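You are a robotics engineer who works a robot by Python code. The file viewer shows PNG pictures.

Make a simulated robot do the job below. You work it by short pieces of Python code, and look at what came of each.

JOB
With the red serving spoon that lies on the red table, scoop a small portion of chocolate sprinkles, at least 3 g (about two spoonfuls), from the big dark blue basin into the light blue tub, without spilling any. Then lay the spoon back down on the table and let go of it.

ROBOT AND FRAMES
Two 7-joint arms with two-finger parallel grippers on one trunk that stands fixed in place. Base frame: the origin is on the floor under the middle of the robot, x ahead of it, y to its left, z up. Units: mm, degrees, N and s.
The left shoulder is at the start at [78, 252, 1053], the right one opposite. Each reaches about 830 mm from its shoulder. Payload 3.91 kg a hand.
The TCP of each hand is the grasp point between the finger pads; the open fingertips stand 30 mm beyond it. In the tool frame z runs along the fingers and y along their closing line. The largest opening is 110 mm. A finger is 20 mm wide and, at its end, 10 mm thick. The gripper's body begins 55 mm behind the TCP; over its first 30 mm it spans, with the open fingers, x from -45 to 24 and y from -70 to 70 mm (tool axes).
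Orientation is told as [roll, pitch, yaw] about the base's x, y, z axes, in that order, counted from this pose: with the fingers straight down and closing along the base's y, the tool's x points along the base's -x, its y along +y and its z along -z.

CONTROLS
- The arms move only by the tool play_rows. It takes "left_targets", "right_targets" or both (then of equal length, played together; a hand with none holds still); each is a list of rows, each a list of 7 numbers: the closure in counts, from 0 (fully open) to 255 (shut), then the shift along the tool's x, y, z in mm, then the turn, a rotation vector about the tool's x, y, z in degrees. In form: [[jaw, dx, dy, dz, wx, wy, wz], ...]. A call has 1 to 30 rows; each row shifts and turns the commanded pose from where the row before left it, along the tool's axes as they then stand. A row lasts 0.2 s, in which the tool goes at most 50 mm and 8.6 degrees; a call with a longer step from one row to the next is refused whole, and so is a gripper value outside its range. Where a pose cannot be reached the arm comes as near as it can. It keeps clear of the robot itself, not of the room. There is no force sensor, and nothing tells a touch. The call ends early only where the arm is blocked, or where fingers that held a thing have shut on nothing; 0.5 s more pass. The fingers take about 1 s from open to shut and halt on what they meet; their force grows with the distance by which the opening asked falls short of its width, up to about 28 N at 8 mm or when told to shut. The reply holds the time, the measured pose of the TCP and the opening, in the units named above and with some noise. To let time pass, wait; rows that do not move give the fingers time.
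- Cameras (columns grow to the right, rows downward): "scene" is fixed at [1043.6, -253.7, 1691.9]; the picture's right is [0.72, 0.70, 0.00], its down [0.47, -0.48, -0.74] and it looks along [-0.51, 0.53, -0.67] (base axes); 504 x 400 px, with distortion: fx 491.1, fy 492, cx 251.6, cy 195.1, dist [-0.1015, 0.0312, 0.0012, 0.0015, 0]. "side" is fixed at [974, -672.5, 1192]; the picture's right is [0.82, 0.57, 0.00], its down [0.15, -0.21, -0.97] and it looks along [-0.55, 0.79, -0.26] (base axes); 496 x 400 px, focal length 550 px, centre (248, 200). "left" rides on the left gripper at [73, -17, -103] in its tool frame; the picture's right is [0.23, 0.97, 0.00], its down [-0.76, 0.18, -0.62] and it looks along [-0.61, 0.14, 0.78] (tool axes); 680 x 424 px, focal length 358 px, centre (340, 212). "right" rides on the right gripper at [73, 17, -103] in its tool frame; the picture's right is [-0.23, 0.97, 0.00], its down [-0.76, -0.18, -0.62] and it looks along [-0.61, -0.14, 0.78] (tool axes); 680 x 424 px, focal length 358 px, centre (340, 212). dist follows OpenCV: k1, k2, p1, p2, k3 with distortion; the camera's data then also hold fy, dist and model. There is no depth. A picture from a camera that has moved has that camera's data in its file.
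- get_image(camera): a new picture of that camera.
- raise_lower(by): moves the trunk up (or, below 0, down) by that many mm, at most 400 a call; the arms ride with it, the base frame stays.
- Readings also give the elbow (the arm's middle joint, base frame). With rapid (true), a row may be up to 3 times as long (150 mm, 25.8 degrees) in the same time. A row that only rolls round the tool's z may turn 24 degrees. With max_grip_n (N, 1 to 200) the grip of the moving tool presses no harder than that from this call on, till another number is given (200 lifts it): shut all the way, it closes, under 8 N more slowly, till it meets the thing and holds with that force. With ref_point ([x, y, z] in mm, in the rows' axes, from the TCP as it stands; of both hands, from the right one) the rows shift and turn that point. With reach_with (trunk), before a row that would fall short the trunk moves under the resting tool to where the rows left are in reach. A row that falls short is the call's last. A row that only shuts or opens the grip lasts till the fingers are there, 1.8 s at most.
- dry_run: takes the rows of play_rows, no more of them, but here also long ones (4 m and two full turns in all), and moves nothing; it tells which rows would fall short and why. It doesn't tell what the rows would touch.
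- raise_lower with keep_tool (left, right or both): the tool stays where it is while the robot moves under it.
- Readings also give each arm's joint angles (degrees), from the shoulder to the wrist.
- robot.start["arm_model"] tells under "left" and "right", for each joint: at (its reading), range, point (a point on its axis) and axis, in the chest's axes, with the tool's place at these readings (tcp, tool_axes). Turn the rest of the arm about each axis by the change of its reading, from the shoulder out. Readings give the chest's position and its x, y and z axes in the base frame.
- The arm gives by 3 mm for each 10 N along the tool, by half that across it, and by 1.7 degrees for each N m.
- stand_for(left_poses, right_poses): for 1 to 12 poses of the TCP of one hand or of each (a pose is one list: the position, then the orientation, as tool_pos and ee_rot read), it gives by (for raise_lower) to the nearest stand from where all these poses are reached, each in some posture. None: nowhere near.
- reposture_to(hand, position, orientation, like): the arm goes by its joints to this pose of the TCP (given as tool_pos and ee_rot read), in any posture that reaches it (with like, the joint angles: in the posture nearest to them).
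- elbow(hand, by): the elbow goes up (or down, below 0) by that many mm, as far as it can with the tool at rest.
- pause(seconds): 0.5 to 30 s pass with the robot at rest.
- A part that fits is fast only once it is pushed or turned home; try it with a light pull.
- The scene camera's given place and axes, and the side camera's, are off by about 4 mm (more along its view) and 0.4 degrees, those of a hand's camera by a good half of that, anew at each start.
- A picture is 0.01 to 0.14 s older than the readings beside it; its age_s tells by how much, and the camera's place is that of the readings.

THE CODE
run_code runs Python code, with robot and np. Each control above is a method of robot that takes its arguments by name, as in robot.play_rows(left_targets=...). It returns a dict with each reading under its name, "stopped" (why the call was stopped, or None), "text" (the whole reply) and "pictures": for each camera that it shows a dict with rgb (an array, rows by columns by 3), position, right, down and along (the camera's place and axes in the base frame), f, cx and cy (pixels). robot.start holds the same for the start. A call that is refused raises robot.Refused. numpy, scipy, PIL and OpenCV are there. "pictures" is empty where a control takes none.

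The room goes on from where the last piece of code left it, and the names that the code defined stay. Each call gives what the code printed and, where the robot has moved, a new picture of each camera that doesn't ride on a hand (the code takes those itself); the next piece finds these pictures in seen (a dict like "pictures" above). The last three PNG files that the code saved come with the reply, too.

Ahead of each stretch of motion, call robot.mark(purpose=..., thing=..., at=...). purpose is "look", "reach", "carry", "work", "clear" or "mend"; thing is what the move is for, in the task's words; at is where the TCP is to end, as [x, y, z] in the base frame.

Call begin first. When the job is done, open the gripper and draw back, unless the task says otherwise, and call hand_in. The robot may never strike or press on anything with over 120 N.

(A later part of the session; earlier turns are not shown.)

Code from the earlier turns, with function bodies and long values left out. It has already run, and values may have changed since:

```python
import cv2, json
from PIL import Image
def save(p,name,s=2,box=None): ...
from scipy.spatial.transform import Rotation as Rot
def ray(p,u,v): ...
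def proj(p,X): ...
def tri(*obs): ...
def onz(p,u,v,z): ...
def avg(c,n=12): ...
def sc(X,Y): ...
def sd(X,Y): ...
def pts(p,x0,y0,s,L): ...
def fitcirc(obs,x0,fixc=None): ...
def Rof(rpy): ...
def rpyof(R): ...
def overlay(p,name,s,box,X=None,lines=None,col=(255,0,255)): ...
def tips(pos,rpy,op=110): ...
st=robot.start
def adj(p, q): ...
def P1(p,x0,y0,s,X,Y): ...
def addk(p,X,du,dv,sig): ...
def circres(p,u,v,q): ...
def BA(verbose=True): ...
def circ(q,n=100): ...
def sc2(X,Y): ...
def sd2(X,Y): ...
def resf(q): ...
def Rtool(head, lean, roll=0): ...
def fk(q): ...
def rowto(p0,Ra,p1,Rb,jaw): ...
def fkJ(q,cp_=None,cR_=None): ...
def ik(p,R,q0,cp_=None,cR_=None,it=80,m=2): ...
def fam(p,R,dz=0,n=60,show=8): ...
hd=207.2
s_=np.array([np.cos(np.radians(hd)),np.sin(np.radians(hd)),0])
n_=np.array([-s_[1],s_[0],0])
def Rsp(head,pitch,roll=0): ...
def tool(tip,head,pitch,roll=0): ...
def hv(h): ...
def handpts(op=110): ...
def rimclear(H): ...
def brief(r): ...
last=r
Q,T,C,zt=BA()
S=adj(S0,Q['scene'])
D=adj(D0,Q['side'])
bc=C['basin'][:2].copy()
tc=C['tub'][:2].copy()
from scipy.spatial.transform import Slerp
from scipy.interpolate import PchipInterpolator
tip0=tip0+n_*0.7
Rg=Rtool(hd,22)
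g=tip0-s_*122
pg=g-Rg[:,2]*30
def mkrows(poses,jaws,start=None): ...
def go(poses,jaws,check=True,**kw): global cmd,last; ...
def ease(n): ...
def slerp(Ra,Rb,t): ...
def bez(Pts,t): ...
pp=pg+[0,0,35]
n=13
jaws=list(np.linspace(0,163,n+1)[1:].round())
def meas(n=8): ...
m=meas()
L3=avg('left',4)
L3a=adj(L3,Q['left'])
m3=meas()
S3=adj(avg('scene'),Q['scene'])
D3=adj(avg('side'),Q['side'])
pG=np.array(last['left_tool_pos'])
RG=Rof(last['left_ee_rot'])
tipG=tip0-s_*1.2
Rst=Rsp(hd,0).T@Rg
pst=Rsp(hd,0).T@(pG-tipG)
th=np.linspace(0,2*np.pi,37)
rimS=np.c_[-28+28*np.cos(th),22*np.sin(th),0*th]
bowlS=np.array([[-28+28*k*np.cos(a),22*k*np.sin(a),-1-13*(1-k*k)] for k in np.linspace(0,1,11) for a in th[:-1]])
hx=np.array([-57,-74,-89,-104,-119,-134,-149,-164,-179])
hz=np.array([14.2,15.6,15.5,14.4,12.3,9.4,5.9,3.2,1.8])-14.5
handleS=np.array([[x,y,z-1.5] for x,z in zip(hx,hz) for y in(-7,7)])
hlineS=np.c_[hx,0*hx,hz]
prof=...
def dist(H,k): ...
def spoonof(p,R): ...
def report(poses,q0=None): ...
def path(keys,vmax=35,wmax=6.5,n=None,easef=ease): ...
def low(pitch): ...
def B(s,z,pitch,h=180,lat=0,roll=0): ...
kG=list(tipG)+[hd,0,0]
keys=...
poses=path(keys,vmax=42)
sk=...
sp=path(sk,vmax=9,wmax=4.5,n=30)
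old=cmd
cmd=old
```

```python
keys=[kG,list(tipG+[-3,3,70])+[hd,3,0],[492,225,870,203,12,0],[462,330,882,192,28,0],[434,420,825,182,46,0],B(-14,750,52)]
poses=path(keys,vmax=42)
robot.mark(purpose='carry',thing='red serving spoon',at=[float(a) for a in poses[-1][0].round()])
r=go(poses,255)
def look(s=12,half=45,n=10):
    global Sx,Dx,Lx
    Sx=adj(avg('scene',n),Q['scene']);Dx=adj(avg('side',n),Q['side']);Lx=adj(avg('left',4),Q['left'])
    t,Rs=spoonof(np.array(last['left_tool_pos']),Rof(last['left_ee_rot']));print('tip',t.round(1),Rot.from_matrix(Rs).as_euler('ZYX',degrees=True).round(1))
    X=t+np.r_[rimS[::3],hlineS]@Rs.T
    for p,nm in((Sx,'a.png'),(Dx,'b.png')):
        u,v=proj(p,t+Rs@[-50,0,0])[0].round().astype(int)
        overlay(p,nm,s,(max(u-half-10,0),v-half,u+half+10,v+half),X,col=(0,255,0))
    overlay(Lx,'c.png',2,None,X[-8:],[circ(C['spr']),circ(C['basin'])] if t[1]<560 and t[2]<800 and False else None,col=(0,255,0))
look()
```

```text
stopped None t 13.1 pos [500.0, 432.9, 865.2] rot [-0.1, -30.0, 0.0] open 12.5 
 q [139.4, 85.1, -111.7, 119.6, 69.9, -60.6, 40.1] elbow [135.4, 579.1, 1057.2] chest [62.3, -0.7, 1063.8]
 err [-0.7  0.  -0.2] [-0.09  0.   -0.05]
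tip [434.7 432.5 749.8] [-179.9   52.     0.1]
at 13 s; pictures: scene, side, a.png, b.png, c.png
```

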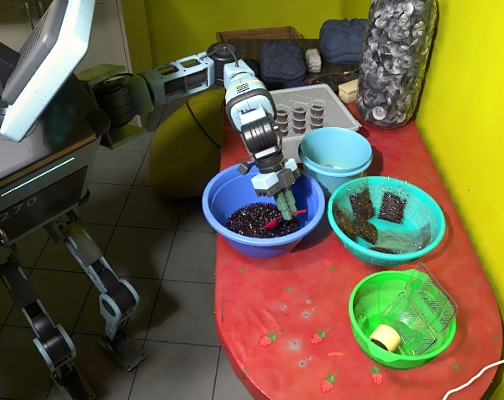

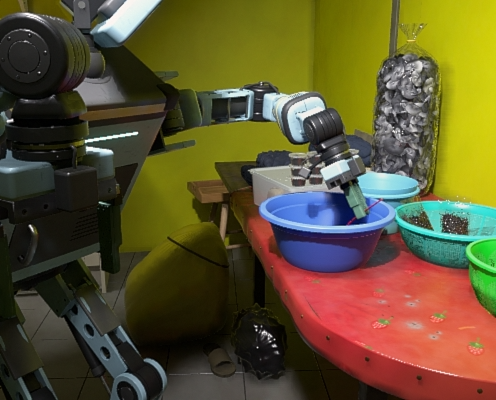

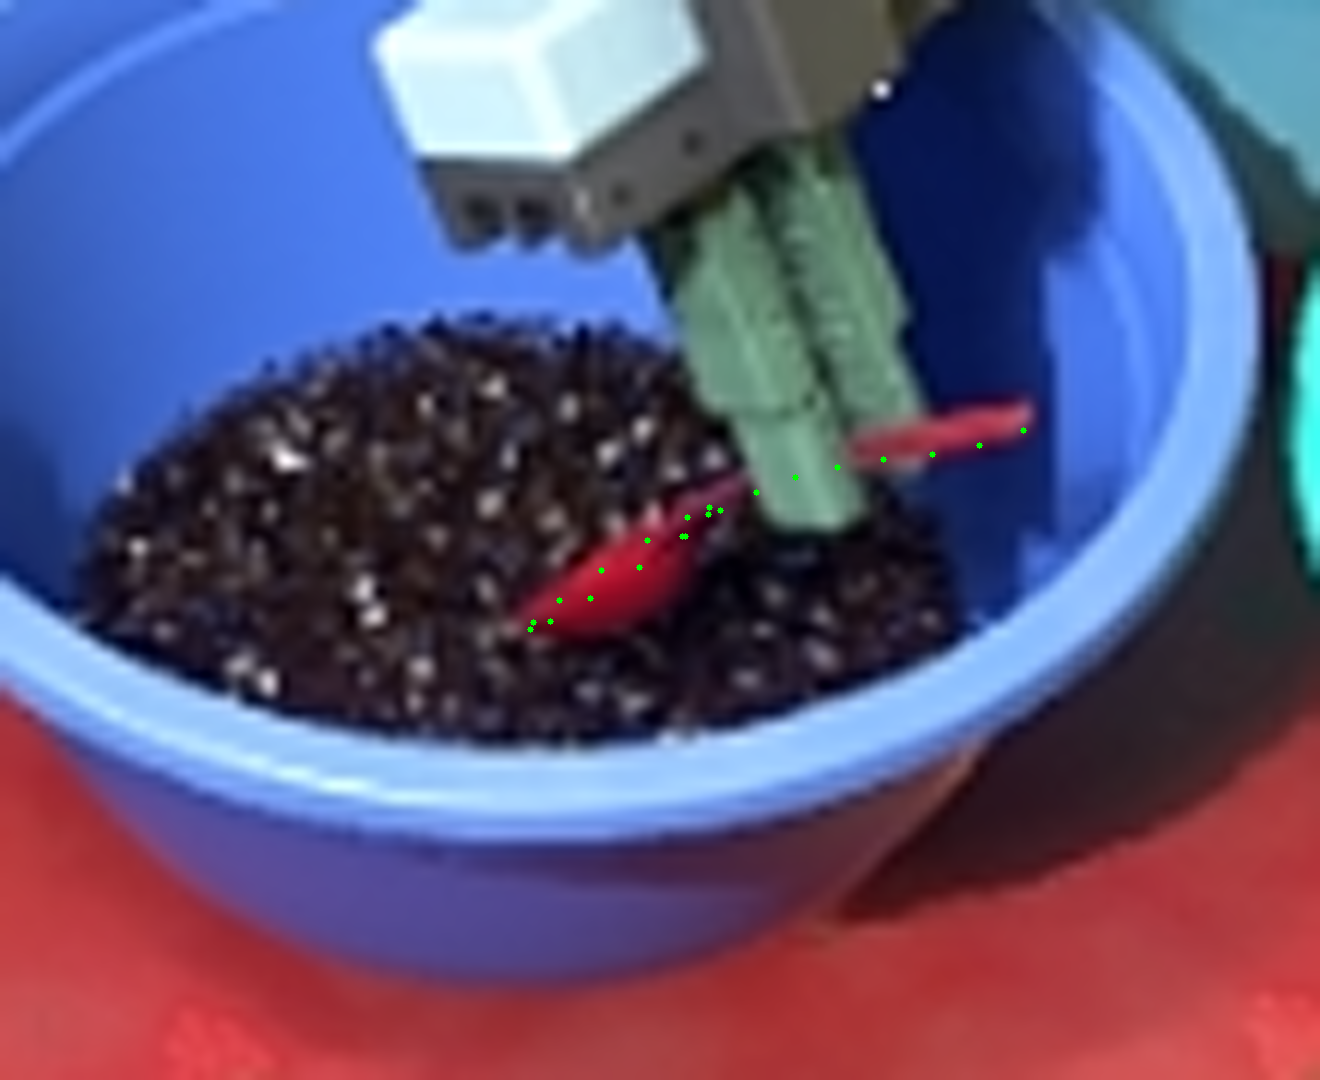

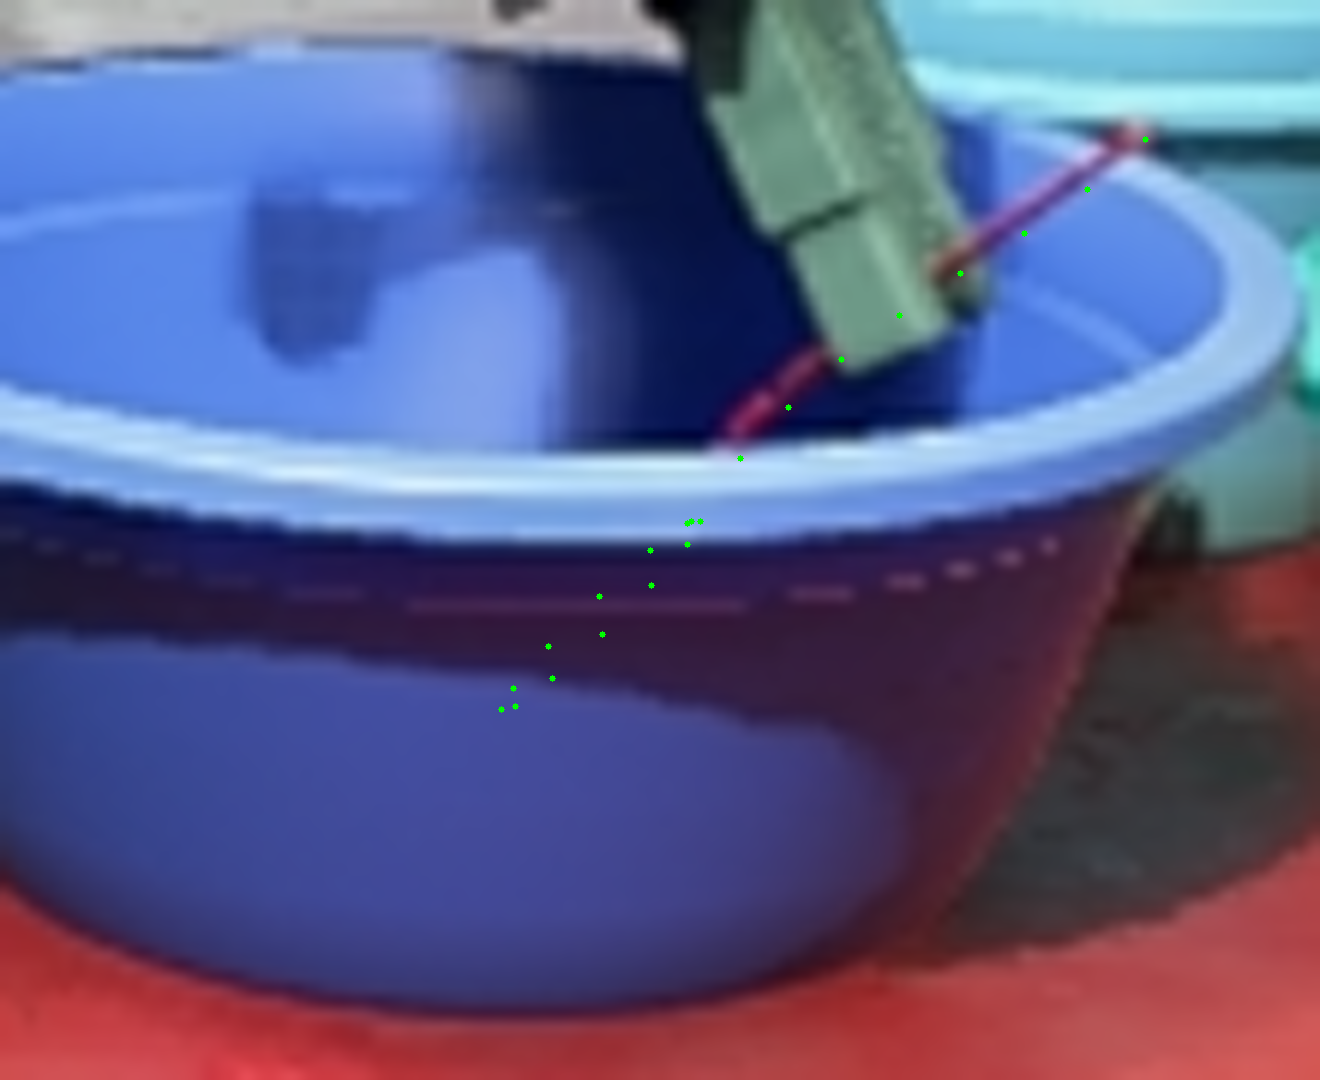

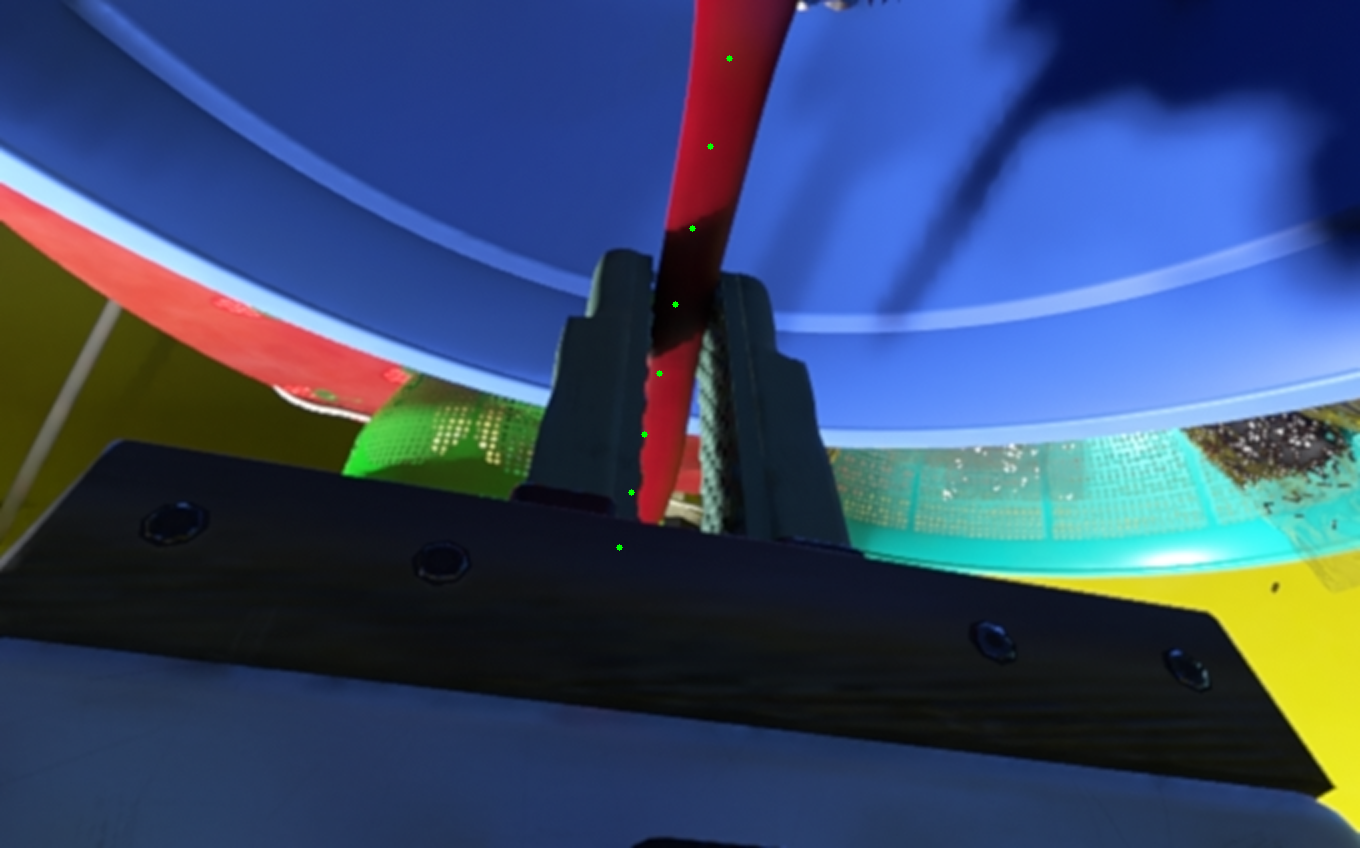

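```python
TLx=tips(last['left_tool_pos'],last['left_ee_rot'],12.5)
def box(p,X,h):
    u,v=proj(p,X)[0].round().astype(int);return (u-h,v-h,u+h,v+h)
def ov(p,X,c,h,s,lines=None,col=(255,0,255)):
    b=box(p,c,h);im=cv2.resize(p['rgb'][b[1]:b[3],b[0]:b[2]],None,fx=s,fy=s,interpolation=cv2.INTER_CUBIC)
    f=lambda X:((proj(p,X)-b[:2]+.5)*s-.5)
    if X is not None:
        for u in f(X): cv2.circle(im,tuple(int(round(a)) for a in u),3,col,-1)
    for L_ in (lines or []): cv2.polylines(im,[np.round(f(L_)).astype(np.int32)],False,col,1,cv2.LINE_AA)
    return im
TL3=tips(pG,rpyof(RG),12.5)
Image.fromarray(np.vstack([np.hstack([ov(Sx,TLx,TLx.mean(0),18,20),ov(Dx,TLx,TLx.mean(0),18,20)]),np.hstack([ov(S3,TL3,TL3.mean(0),18,20),ov(D3,TL3,TL3.mean(0),18,20)])])).save('a.png')
a=cv2.resize(L3['rgb'][0:280,280:420],None,fx=4,fy=4,interpolation=cv2.INTER_CUBIC);b=cv2.resize(Lx['rgb'][0:280,280:420],None,fx=4,fy=4,interpolation=cv2.INTER_CUBIC)
Image.fromarray(np.hstack([a,b])).save('b.png');L4=Lx;S4=Sx;D4=Dx
```

```text
at 13 s; pictures: a.png, b.png
```

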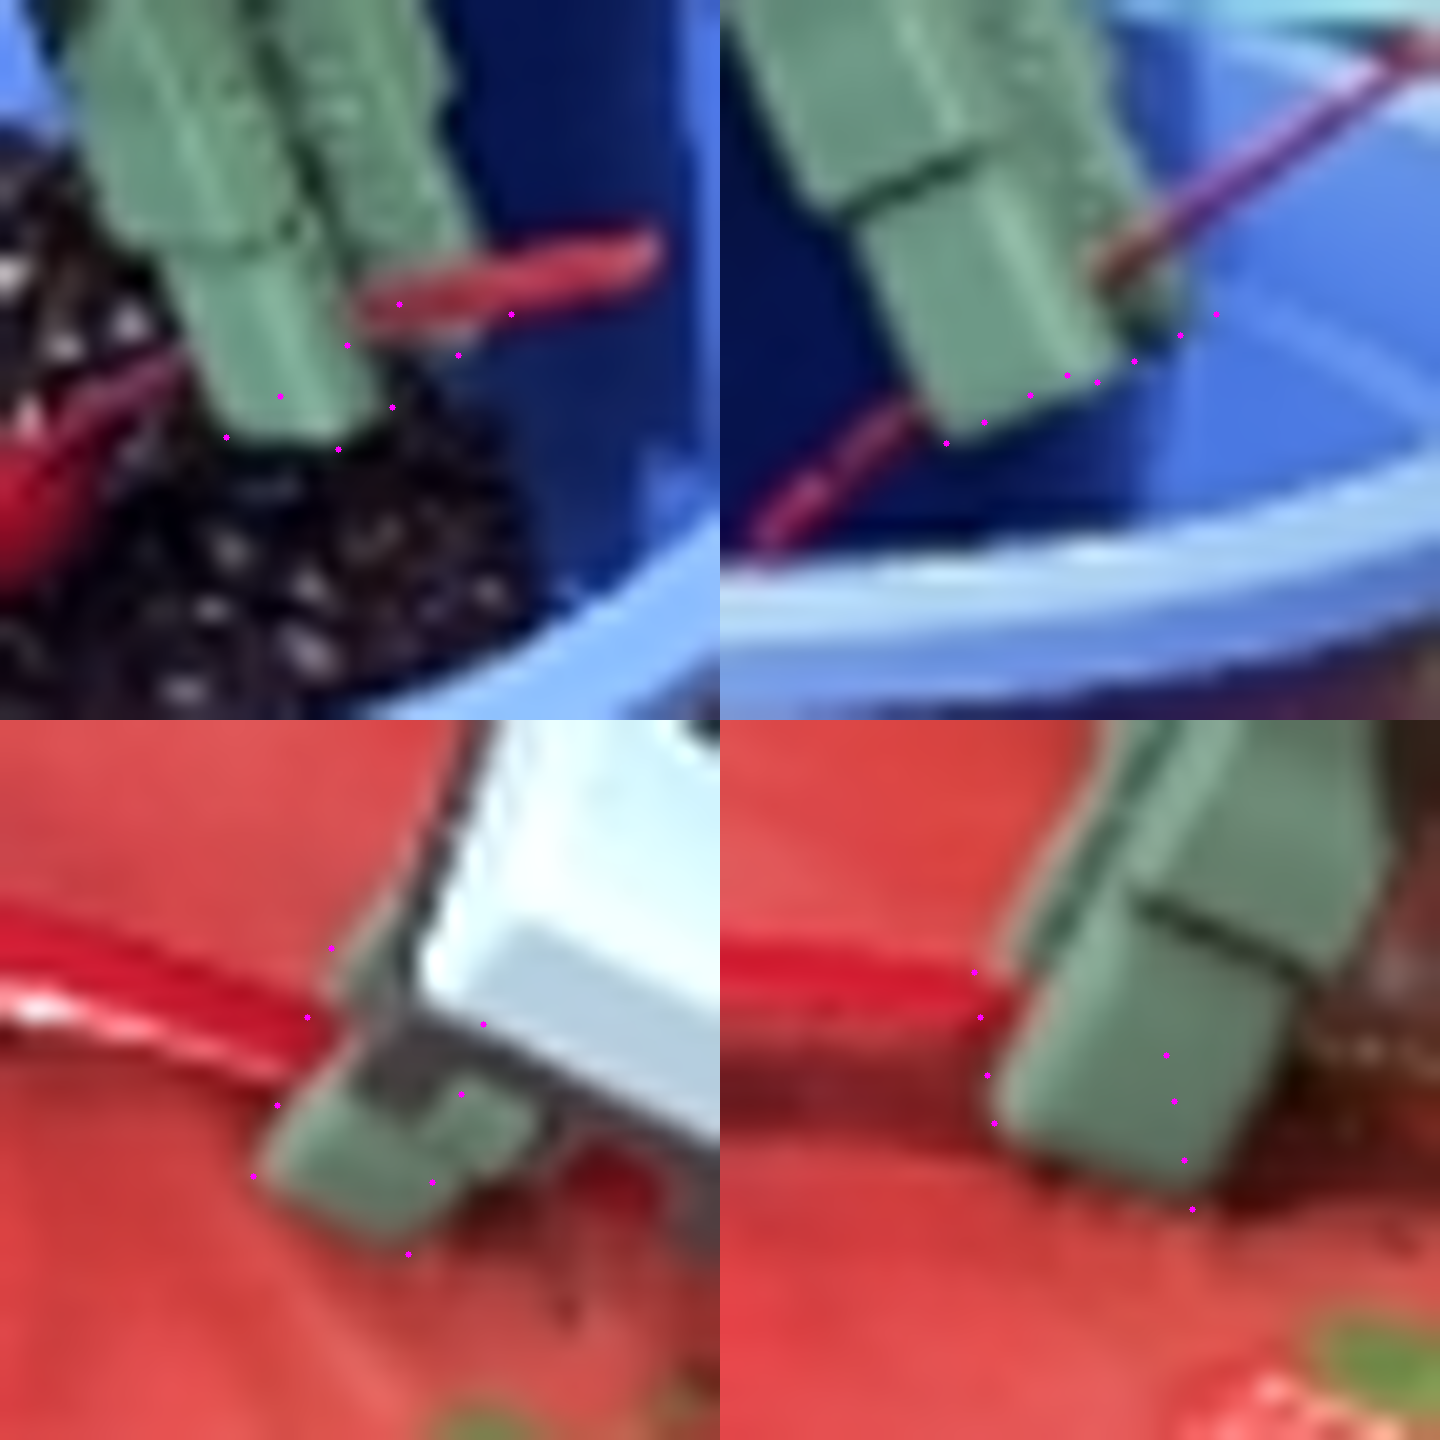

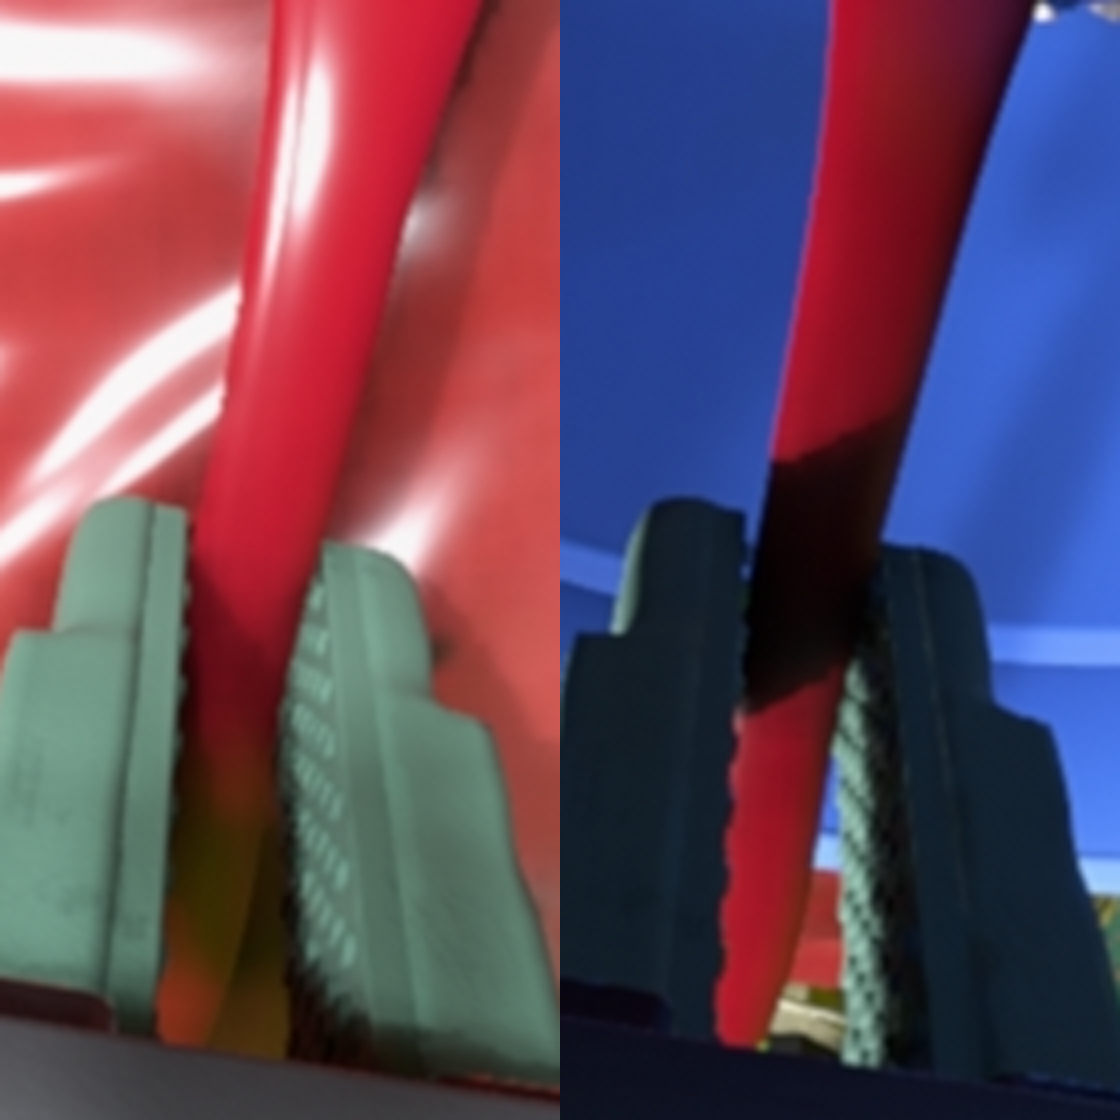

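```python
pst=pst+np.array([0,0,-1.5])
t_now,_=spoonof(*cmd);print(t_now)
def Z(p_,zl=723.6): return zl+low(p_)
k0=list(t_now)+[180,52,0]
sk=[k0,B(-8,731,51),B(4,Z(47),47),B(27,Z(39),39),B(50,Z(31),31),B(72,Z(27),27)]
sp=path(sk,vmax=9,wmax=4.5,n=16);report(sp)
robot.mark(purpose='work',thing='chocolate sprinkles in the big dark blue basin',at=[float(a) for a in sp[-1][0].round()])
r=go(sp,255)
def look(n=10,h=30,s=14):
    global Sx,Dx,Lx
    Sx=adj(avg('scene',n),Q['scene']);Dx=adj(avg('side',n),Q['side']);Lx=adj(avg('left',4),Q['left'])
    t,Rs=spoonof(np.array(last['left_tool_pos']),Rof(last['left_ee_rot']));print('tip',t.round(1),Rot.from_matrix(Rs).as_euler('ZYX',degrees=True).round(1))
    X=t+np.r_[rimS[::3],hlineS]@Rs.T;c=t+Rs@[-35,0,0]
    Image.fromarray(np.hstack([ov(Sx,None,c,h,s),ov(Sx,X,c,h,s,col=(0,255,0))])).save('a.png')
    Image.fromarray(np.hstack([ov(Dx,None,c,h,s),ov(Dx,X,c,h,s,col=(0,255,0))])).save('b.png')
    overlay(Lx,'c.png',2,None,X[-8:],col=(0,255,0))
look()
```

```text
[434.24388443 432.61934311 750.92349221]
[434. 433. 748.] [180.  52.   0.] | basin 26.3 z747 | basin 30.7 z792 | basin 33.3 z831 | step 3 0.0 [ 139   85 -112  119   69  -60   40] 0 elb 1058
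[434. 433. 744.] [180.  52.   0.] | basin 22.0 z743 | basin 27.2 z787 | basin 32.2 z827 | step 4 0.1 [ 139   85 -112  119   69  -60   41] 0 elb 1058
[433. 433. 738.] [180.  52.   0.] | basin 16.7 z738 | basin 23.3 z782 | basin 31.2 z821 | step 6 0.2 [ 138   85 -113  119   68  -59   41] 0 elb 1057
[430. 433. 732.] [180.  51.   0.] | basin 10.9 z732 | basin 20.4 z776 | basin 30.5 z815 | step 7 0.5 [ 138   84 -113  119   68  -59   41] 0 elb 1057
[425. 433. 727.] [180.  50.   0.] | basin 5.6 z727 | basin 14.9 z770 | basin 30.6 z808 | step 7 1.4 [ 137   84 -114  119   69  -59   41] 0 elb 1057
[418. 433. 724.] [180.  47.   0.] | basin 2.6 z724 | basin 11.6 z765 | basin 31.6 z801 | step 7 2.5 [ 137   83 -114  118   71  -60   40] 0 elb 1058
[410. 433. 724.] [180.  44.   0.] | basin 2.6 z724 | basin 11.8 z763 | basin 33.8 z797 | step 5 2.9 [ 137   82 -114  116   73  -62   39] 0 elb 1059
[401. 433. 724.] [180.  41.   0.] | basin 2.7 z724 | basin 12.1 z761 | basin 36.2 z793 | step 5 3.0 [ 137   81 -114  115   76  -64   38] 0 elb 1060
[393. 433. 725.] [180.  38.   0.] | basin 2.6 z724 | basin 12.8 z759 | basin 38.8 z789 | step 6 3.0 [ 137   80 -114  114   78  -66   37] 0 elb 1061
[384. 433. 725.] [180.  35.   0.] | basin 2.6 z724 | basin 13.2 z756 | basin 41.2 z784 | step 6 3.2 [ 136   79 -115  113   80  -68   36] 0 elb 1062
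[376. 433. 726.] [180.  32.   0.] | basin 2.6 z724 | basin 14.4 z755 | basin 39.6 z780 | step 6 2.8 [ 136   78 -115  111   82  -69   35] 0 elb 1063
[369. 433. 726.] [180.  30.   0.] | basin 2.6 z724 | basin 17.2 z753 | basin 37.8 z777 | step 5 1.9 [ 136   77 -115  111   83  -70   34] 0 elb 1063
[362. 433. 726.] [180.  29.   0.] | basin 2.5 z724 | basin 20.3 z752 | basin 37.5 z775 | step 5 1.4 [ 136   77 -115  111   84  -71   34] 0 elb 1063
[357. 433. 727.] [180.  28.   0.] | basin 2.5 z724 | basin 23.5 z752 | basin 38.2 z773 | step 4 1.0 [ 136   77 -116  111   85  -72   34] 0 elb 1063
[352. 433. 727.] [180.  27.   0.] | basin 2.6 z724 | basin 26.3 z751 | basin 39.3 z772 | step 4 0.6 [ 136   78 -116  111   85  -73   34] 0 elb 1062
[349. 433. 727.] [180.  27.   0.] | basin 2.6 z724 | basin 28.5 z751 | basin 40.4 z772 | step 3 0.3 [ 136   78 -116  111   85  -73   34] 0 elb 1062
stopped None t 16.6 pos [458.0, 433.2, 803.3] rot [0.0, -5.1, -0.3] open 12.6 
 q [137.2, 77.9, -117.3, 111.7, 84.9, -72.3, 33.9] elbow [175.1, 571.7, 1063.1] chest [62.2, -0.7, 1064.4]
 err [-0.   0.3  0.8] [-0.  -0.1 -0.3]
tip [349.5 433.5 727.4] [179.7  27.1   0. ]
at 17 s; pictures: scene, side, a.png, b.png, c.png
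```

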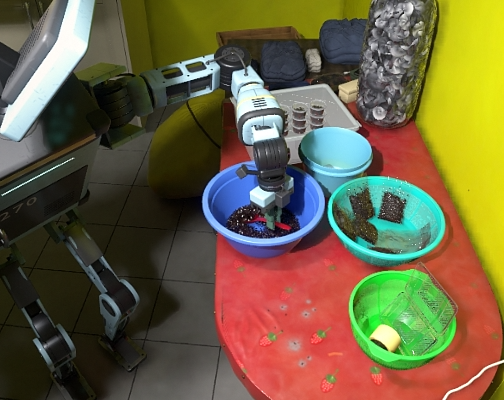

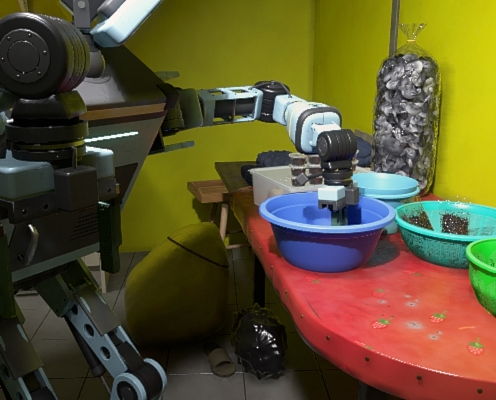

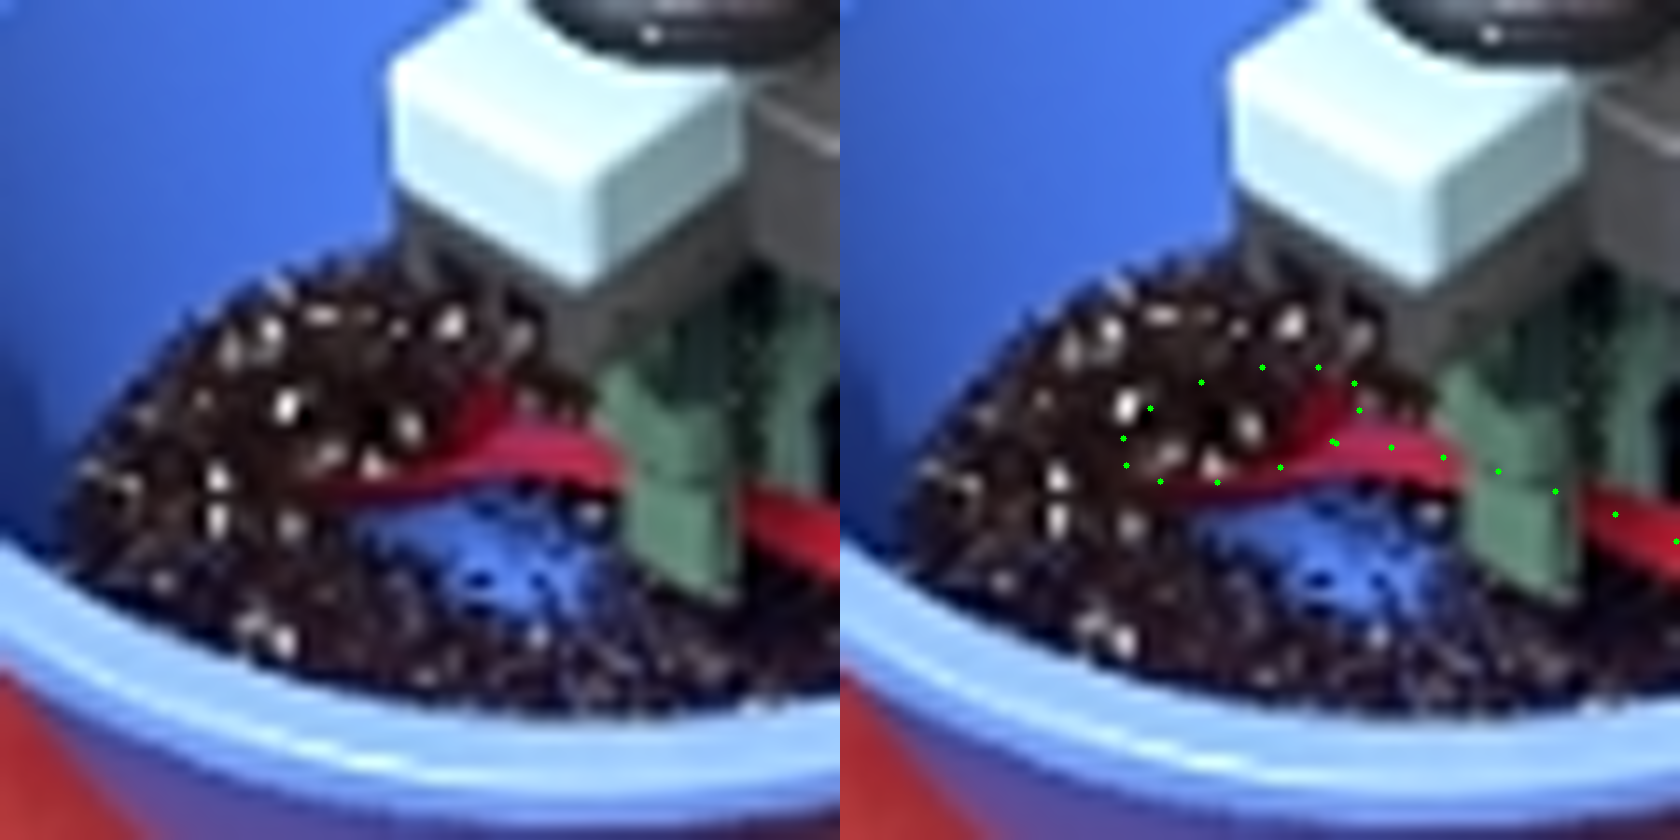

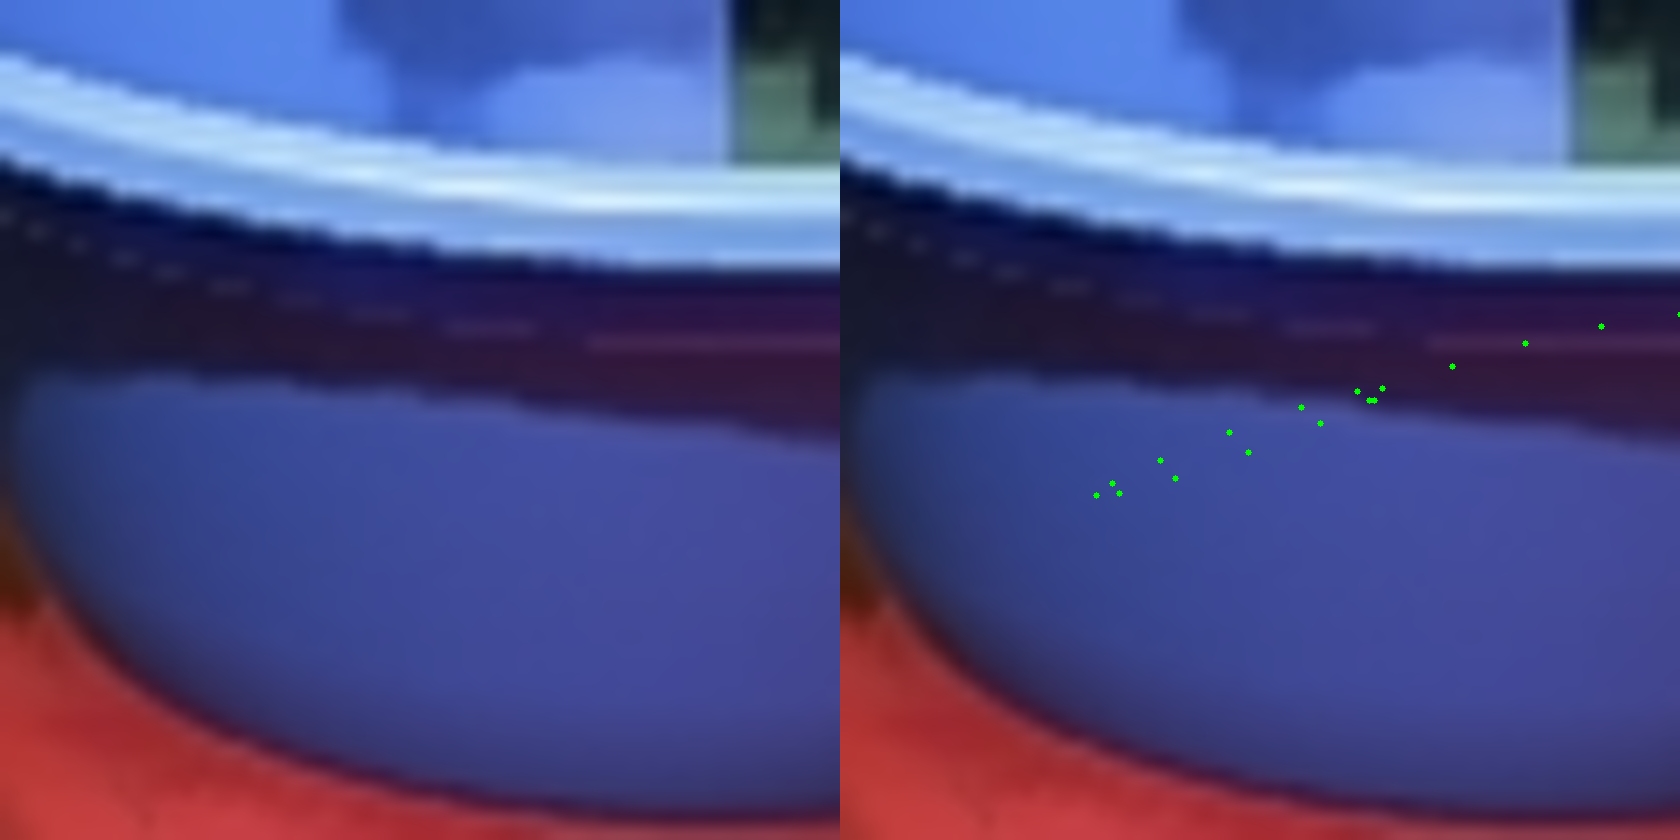

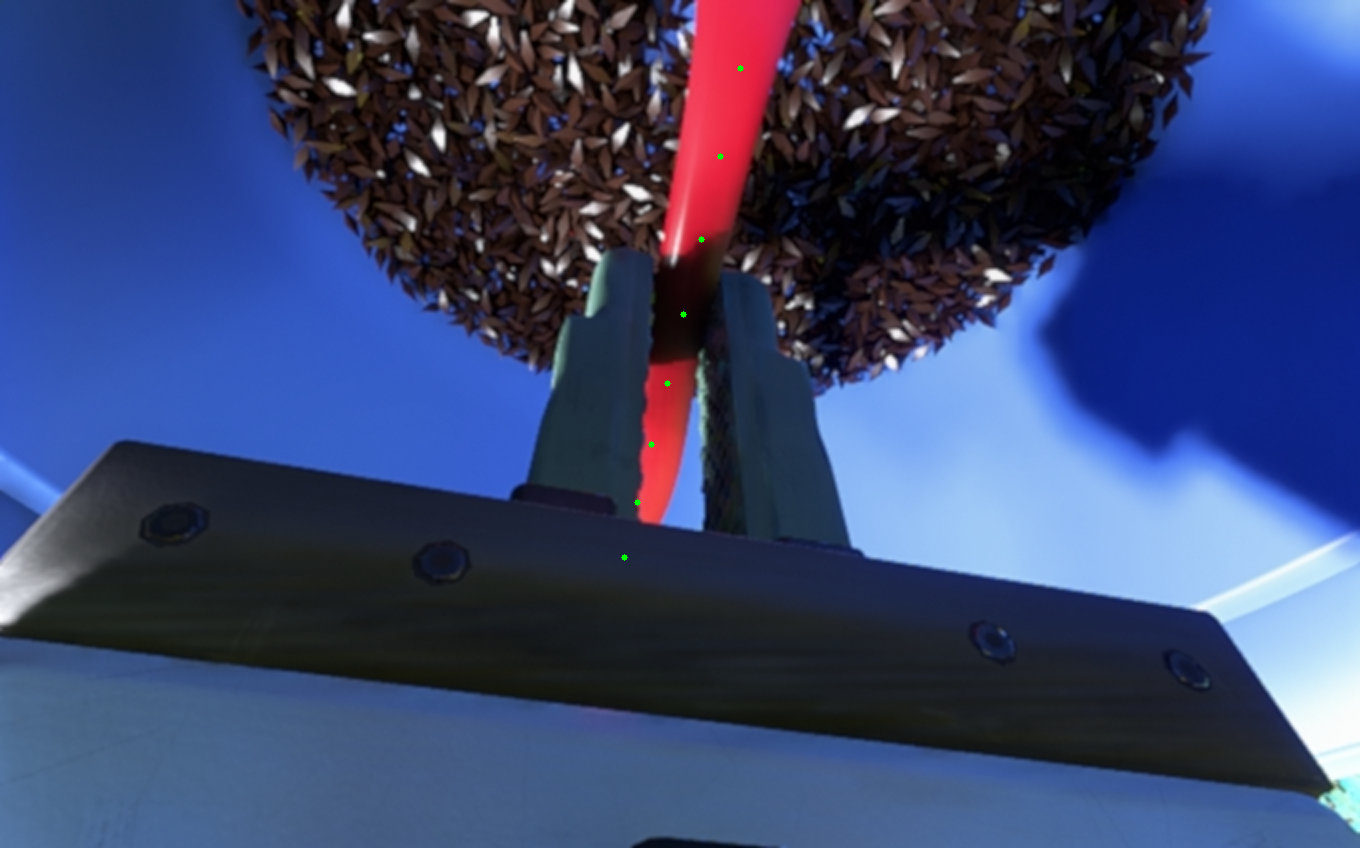

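```python
sk=[B(72,Z(27),27),B(84,729,22),B(92,734,14),B(97,743,6),B(99,756,0),B(96,778,-2)]
sp=path(sk,vmax=9,wmax=4.5,n=14);report(sp)
robot.mark(purpose='work',thing='chocolate sprinkles in the big dark blue basin',at=[float(a) for a in sp[-1][0].round()])
r=go(sp,255);look()
```

```text
[347. 433. 727.] [180.  26.   0.] | basin 2.6 z724 | basin 29.4 z751 | basin 39.9 z770 | step 2 0.9 [ 137   77 -117  111   86  -73   34] 0 elb 1064
[343. 433. 728.] [180.  25.   0.] | basin 2.8 z724 | basin 28.8 z750 | basin 39.1 z768 | step 3 1.5 [ 137   77 -118  110   87  -74   34] 0 elb 1064
[338. 433. 729.] [180.  22.   0.] | basin 3.2 z724 | basin 27.7 z749 | basin 37.1 z765 | step 4 2.5 [ 136   76 -118  109   88  -75   33] 0 elb 1065
[334. 433. 731.] [180.  19.   0.] | basin 3.8 z725 | basin 26.5 z747 | basin 33.1 z760 | step 5 3.1 [ 136   74 -118  107   91  -76   32] 0 elb 1066
[331. 433. 733.] [180.  16.   0.] | basin 4.7 z726 | basin 25.4 z746 | basin 28.2 z754 | step 5 3.5 [ 135   72 -119  104   93  -78   31] 0 elb 1066
[328. 433. 736.] [180.  12.   0.] | basin 6.3 z727 | basin 24.8 z746 | basin 23.2 z749 | step 5 3.7 [ 134   69 -119  101   96  -80   29] 0 elb 1066
[325. 433. 740.] [180.   8.   0.] | basin 6.8 z730 | basin 23.1 z746 | basin 18.4 z745 | step 4 3.8 [ 133   67 -119   98   98  -82   28] 0 elb 1066
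[324. 433. 746.] [180.   4.   0.] | basin 7.7 z734 | basin 21.6 z745 | basin 14.0 z742 | step 3 3.8 [ 132   65 -120   94  101  -84   26] 0 elb 1065
[323. 433. 753.] [180.   1.   0.] | basin 9.2 z739 | basin 20.3 z741 | basin 10.8 z741 | step 1 3.4 [ 131   63 -120   91  103  -87   25] 0 elb 1065
[322. 433. 760.] [180.  -1.   0.] | basin 11.7 z746 | basin 22.8 z744 | basin 10.5 z745 | step 4 1.4 [ 132   62 -120   90  104  -88   24] 0 elb 1065
[323. 433. 766.] [180.  -1.   0.] | basin 14.4 z751 | basin 24.4 z748 | basin 10.8 z750 | step 5 0.8 [ 132   61 -120   90  105  -89   24] 0 elb 1067
[324. 433. 771.] [180.  -2.   0.] | basin 16.9 z756 | basin 25.6 z752 | basin 11.1 z754 | step 4 0.4 [ 132   61 -120   89  105  -90   24] 0 elb 1068
[325. 433. 775.] [180.  -2.   0.] | basin 19.1 z760 | basin 26.1 z755 | basin 11.3 z757 | step 4 0.2 [ 133   61 -120   89  106  -91   24] 0 elb 1069
[325. 433. 778.] [180.  -2.   0.] | basin 20.7 z763 | basin 26.3 z758 | basin 11.5 z760 | step 3 0.0 [ 133   61 -119   89  106  -91   24] 0 elb 1070
stopped None t 20.7 pos [457.0, 433.2, 789.6] rot [0.0, 24.0, 0.1] open 12.5 
 q [133.1, 61.0, -120.0, 89.0, 105.8, -91.0, 23.8] elbow [263.3, 531.0, 1071.5] chest [62.3, -0.7, 1064.1]
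 err [-0.1  0.3 -1.9] [0.  0.  0.1]
tip [325.3 432.7 776.1] [-179.9   -2.     0. ]
at 21 s; pictures: scene, side, a.png, b.png, c.png
```

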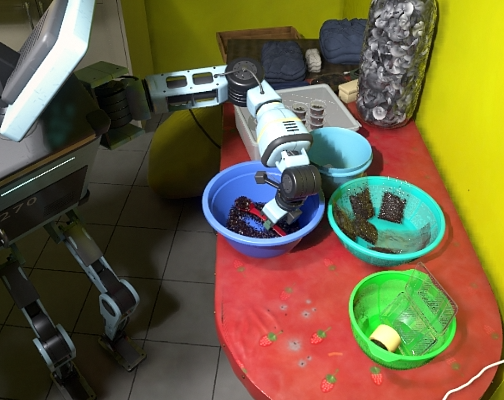

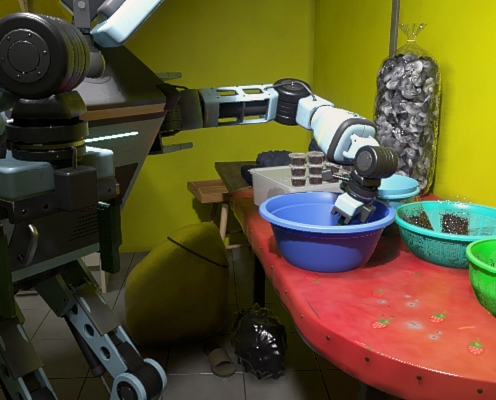

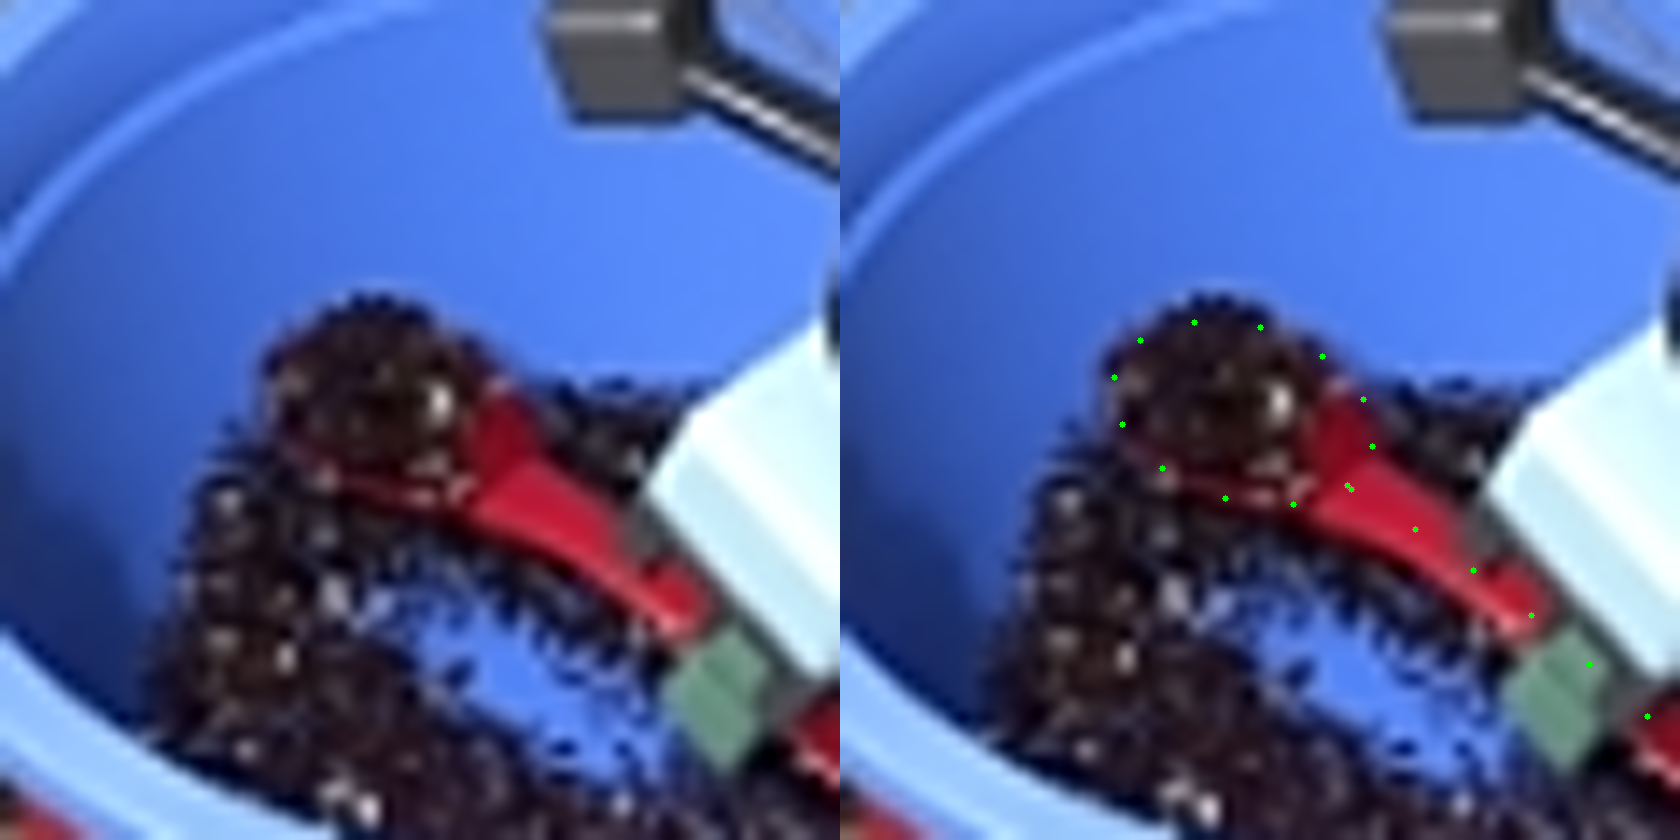

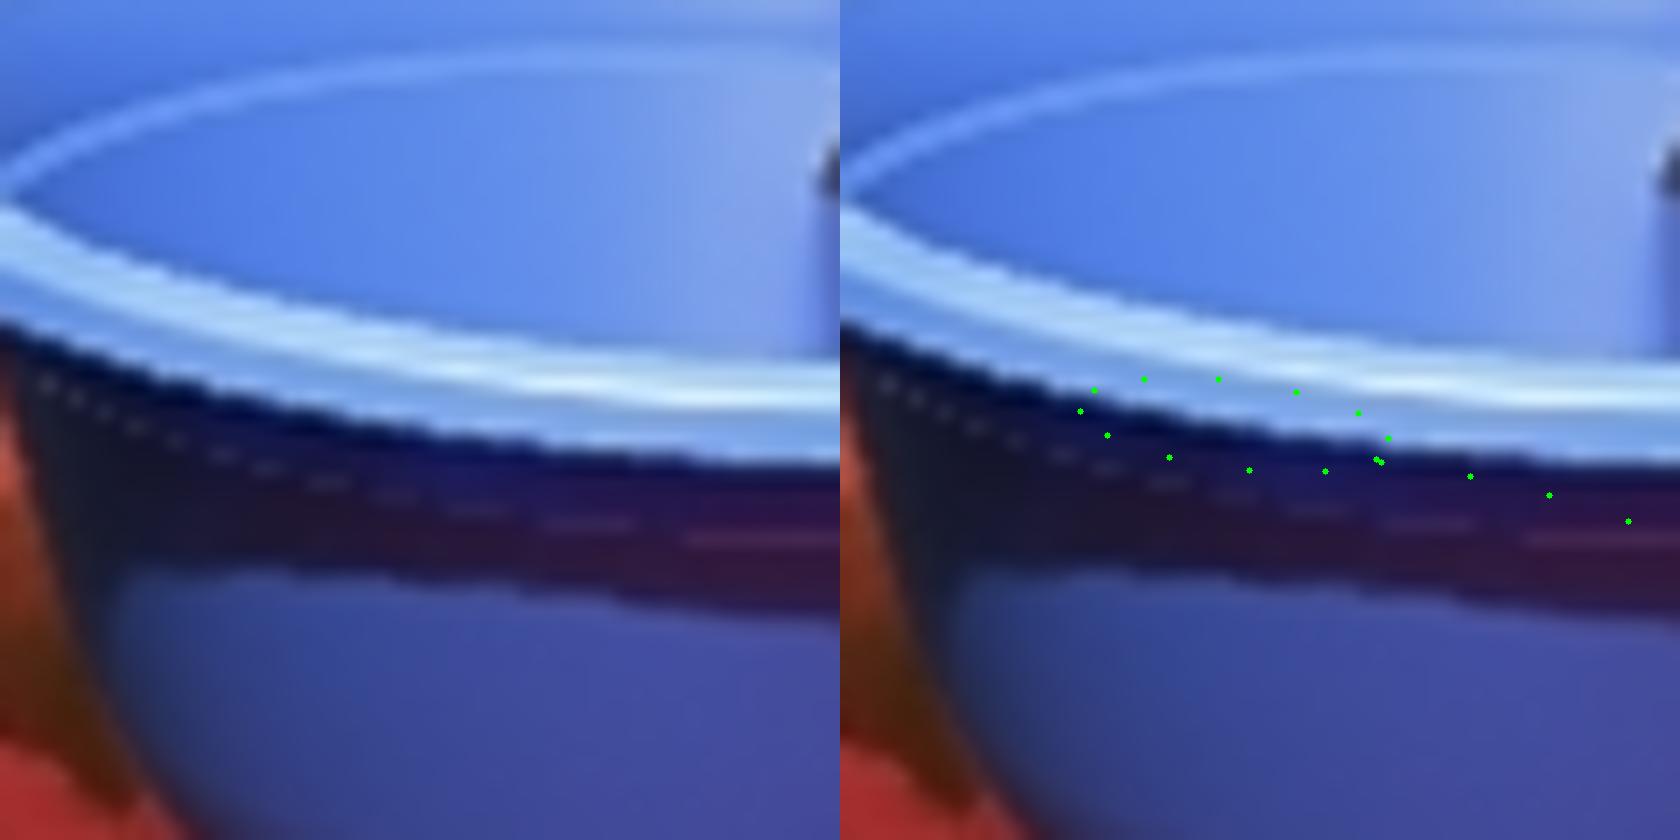

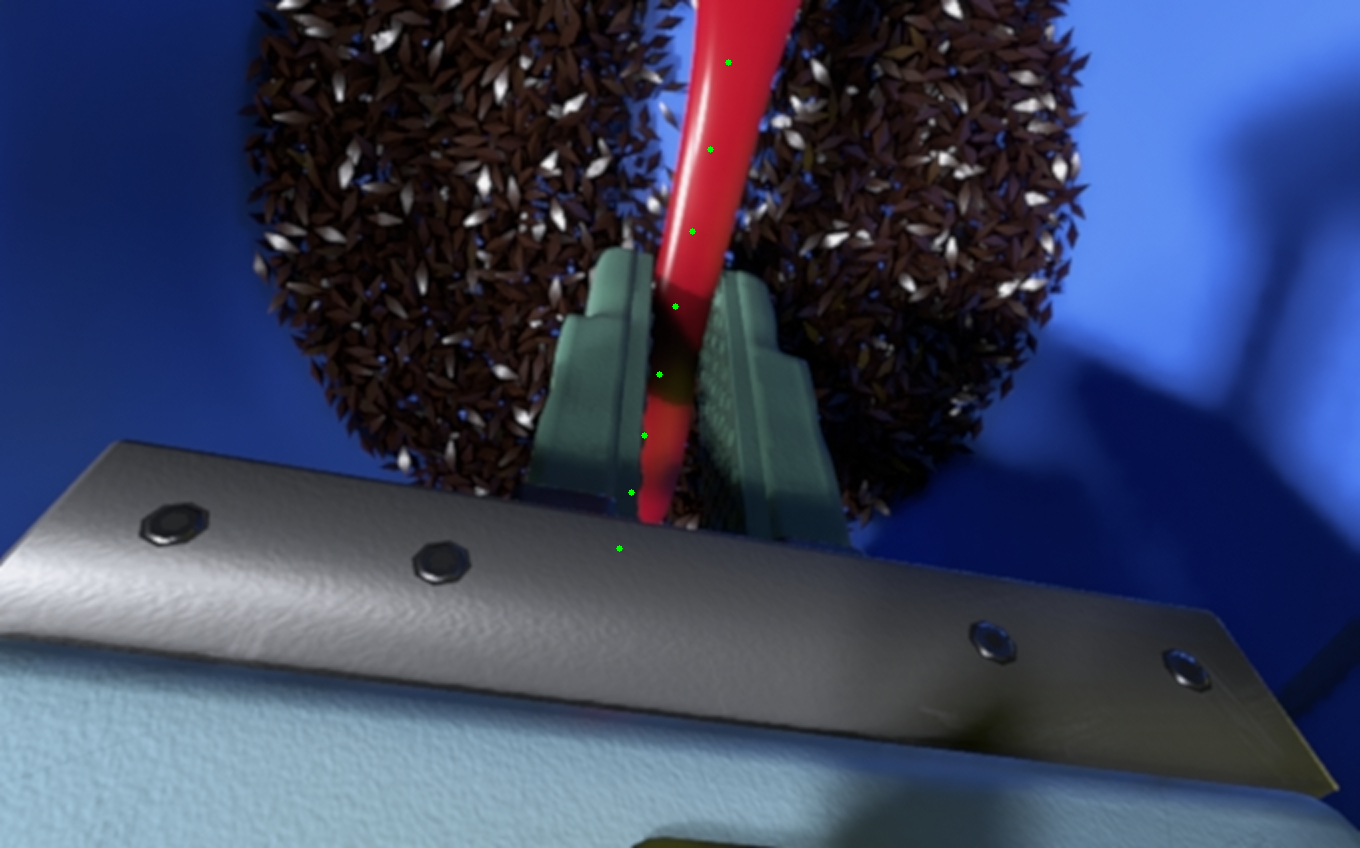

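```python
Xc,e=tri(P1(S,0,0,3,683,233),P1(D,0,0,3,849,242));print(Xc,e,Rof(st['left_ee_rot']).T@(Xc-st['left_tool_pos']))
Xc2,e=tri((S,261,178),(D,331,173));print(Xc2,e,Rof(last['left_ee_rot']).T@(Xc2-last['left_tool_pos']))
H=np.array(st['left_tool_pos'])+handpts()@Rof(st['left_ee_rot']).T
overlay(D,'a.png',8,(230,10,380,200),H,[circ([*prof[k][0],918,30]) for k in prof if k[:3]=='cup'])
overlay(adj(S3,np.zeros(6)),'b.png',8,(220,70,390,200),None,[circ([*prof[k][0],918,30]) for k in prof if k[:3]=='cup'])
save(Dx,'c.png',6,(180,70,430,260))
```

```text
[ 289.15132607  447.18654456 1126.48640235] [0.5, 0.5] [  76.90420191  -25.54771744 -114.88640235]
[440.93970791 406.36256875 932.46641365] [3.0, 3.0] [  72.82358063  -26.80935989 -123.9636123 ]
at 21 s; pictures: a.png, b.png, c.png
```

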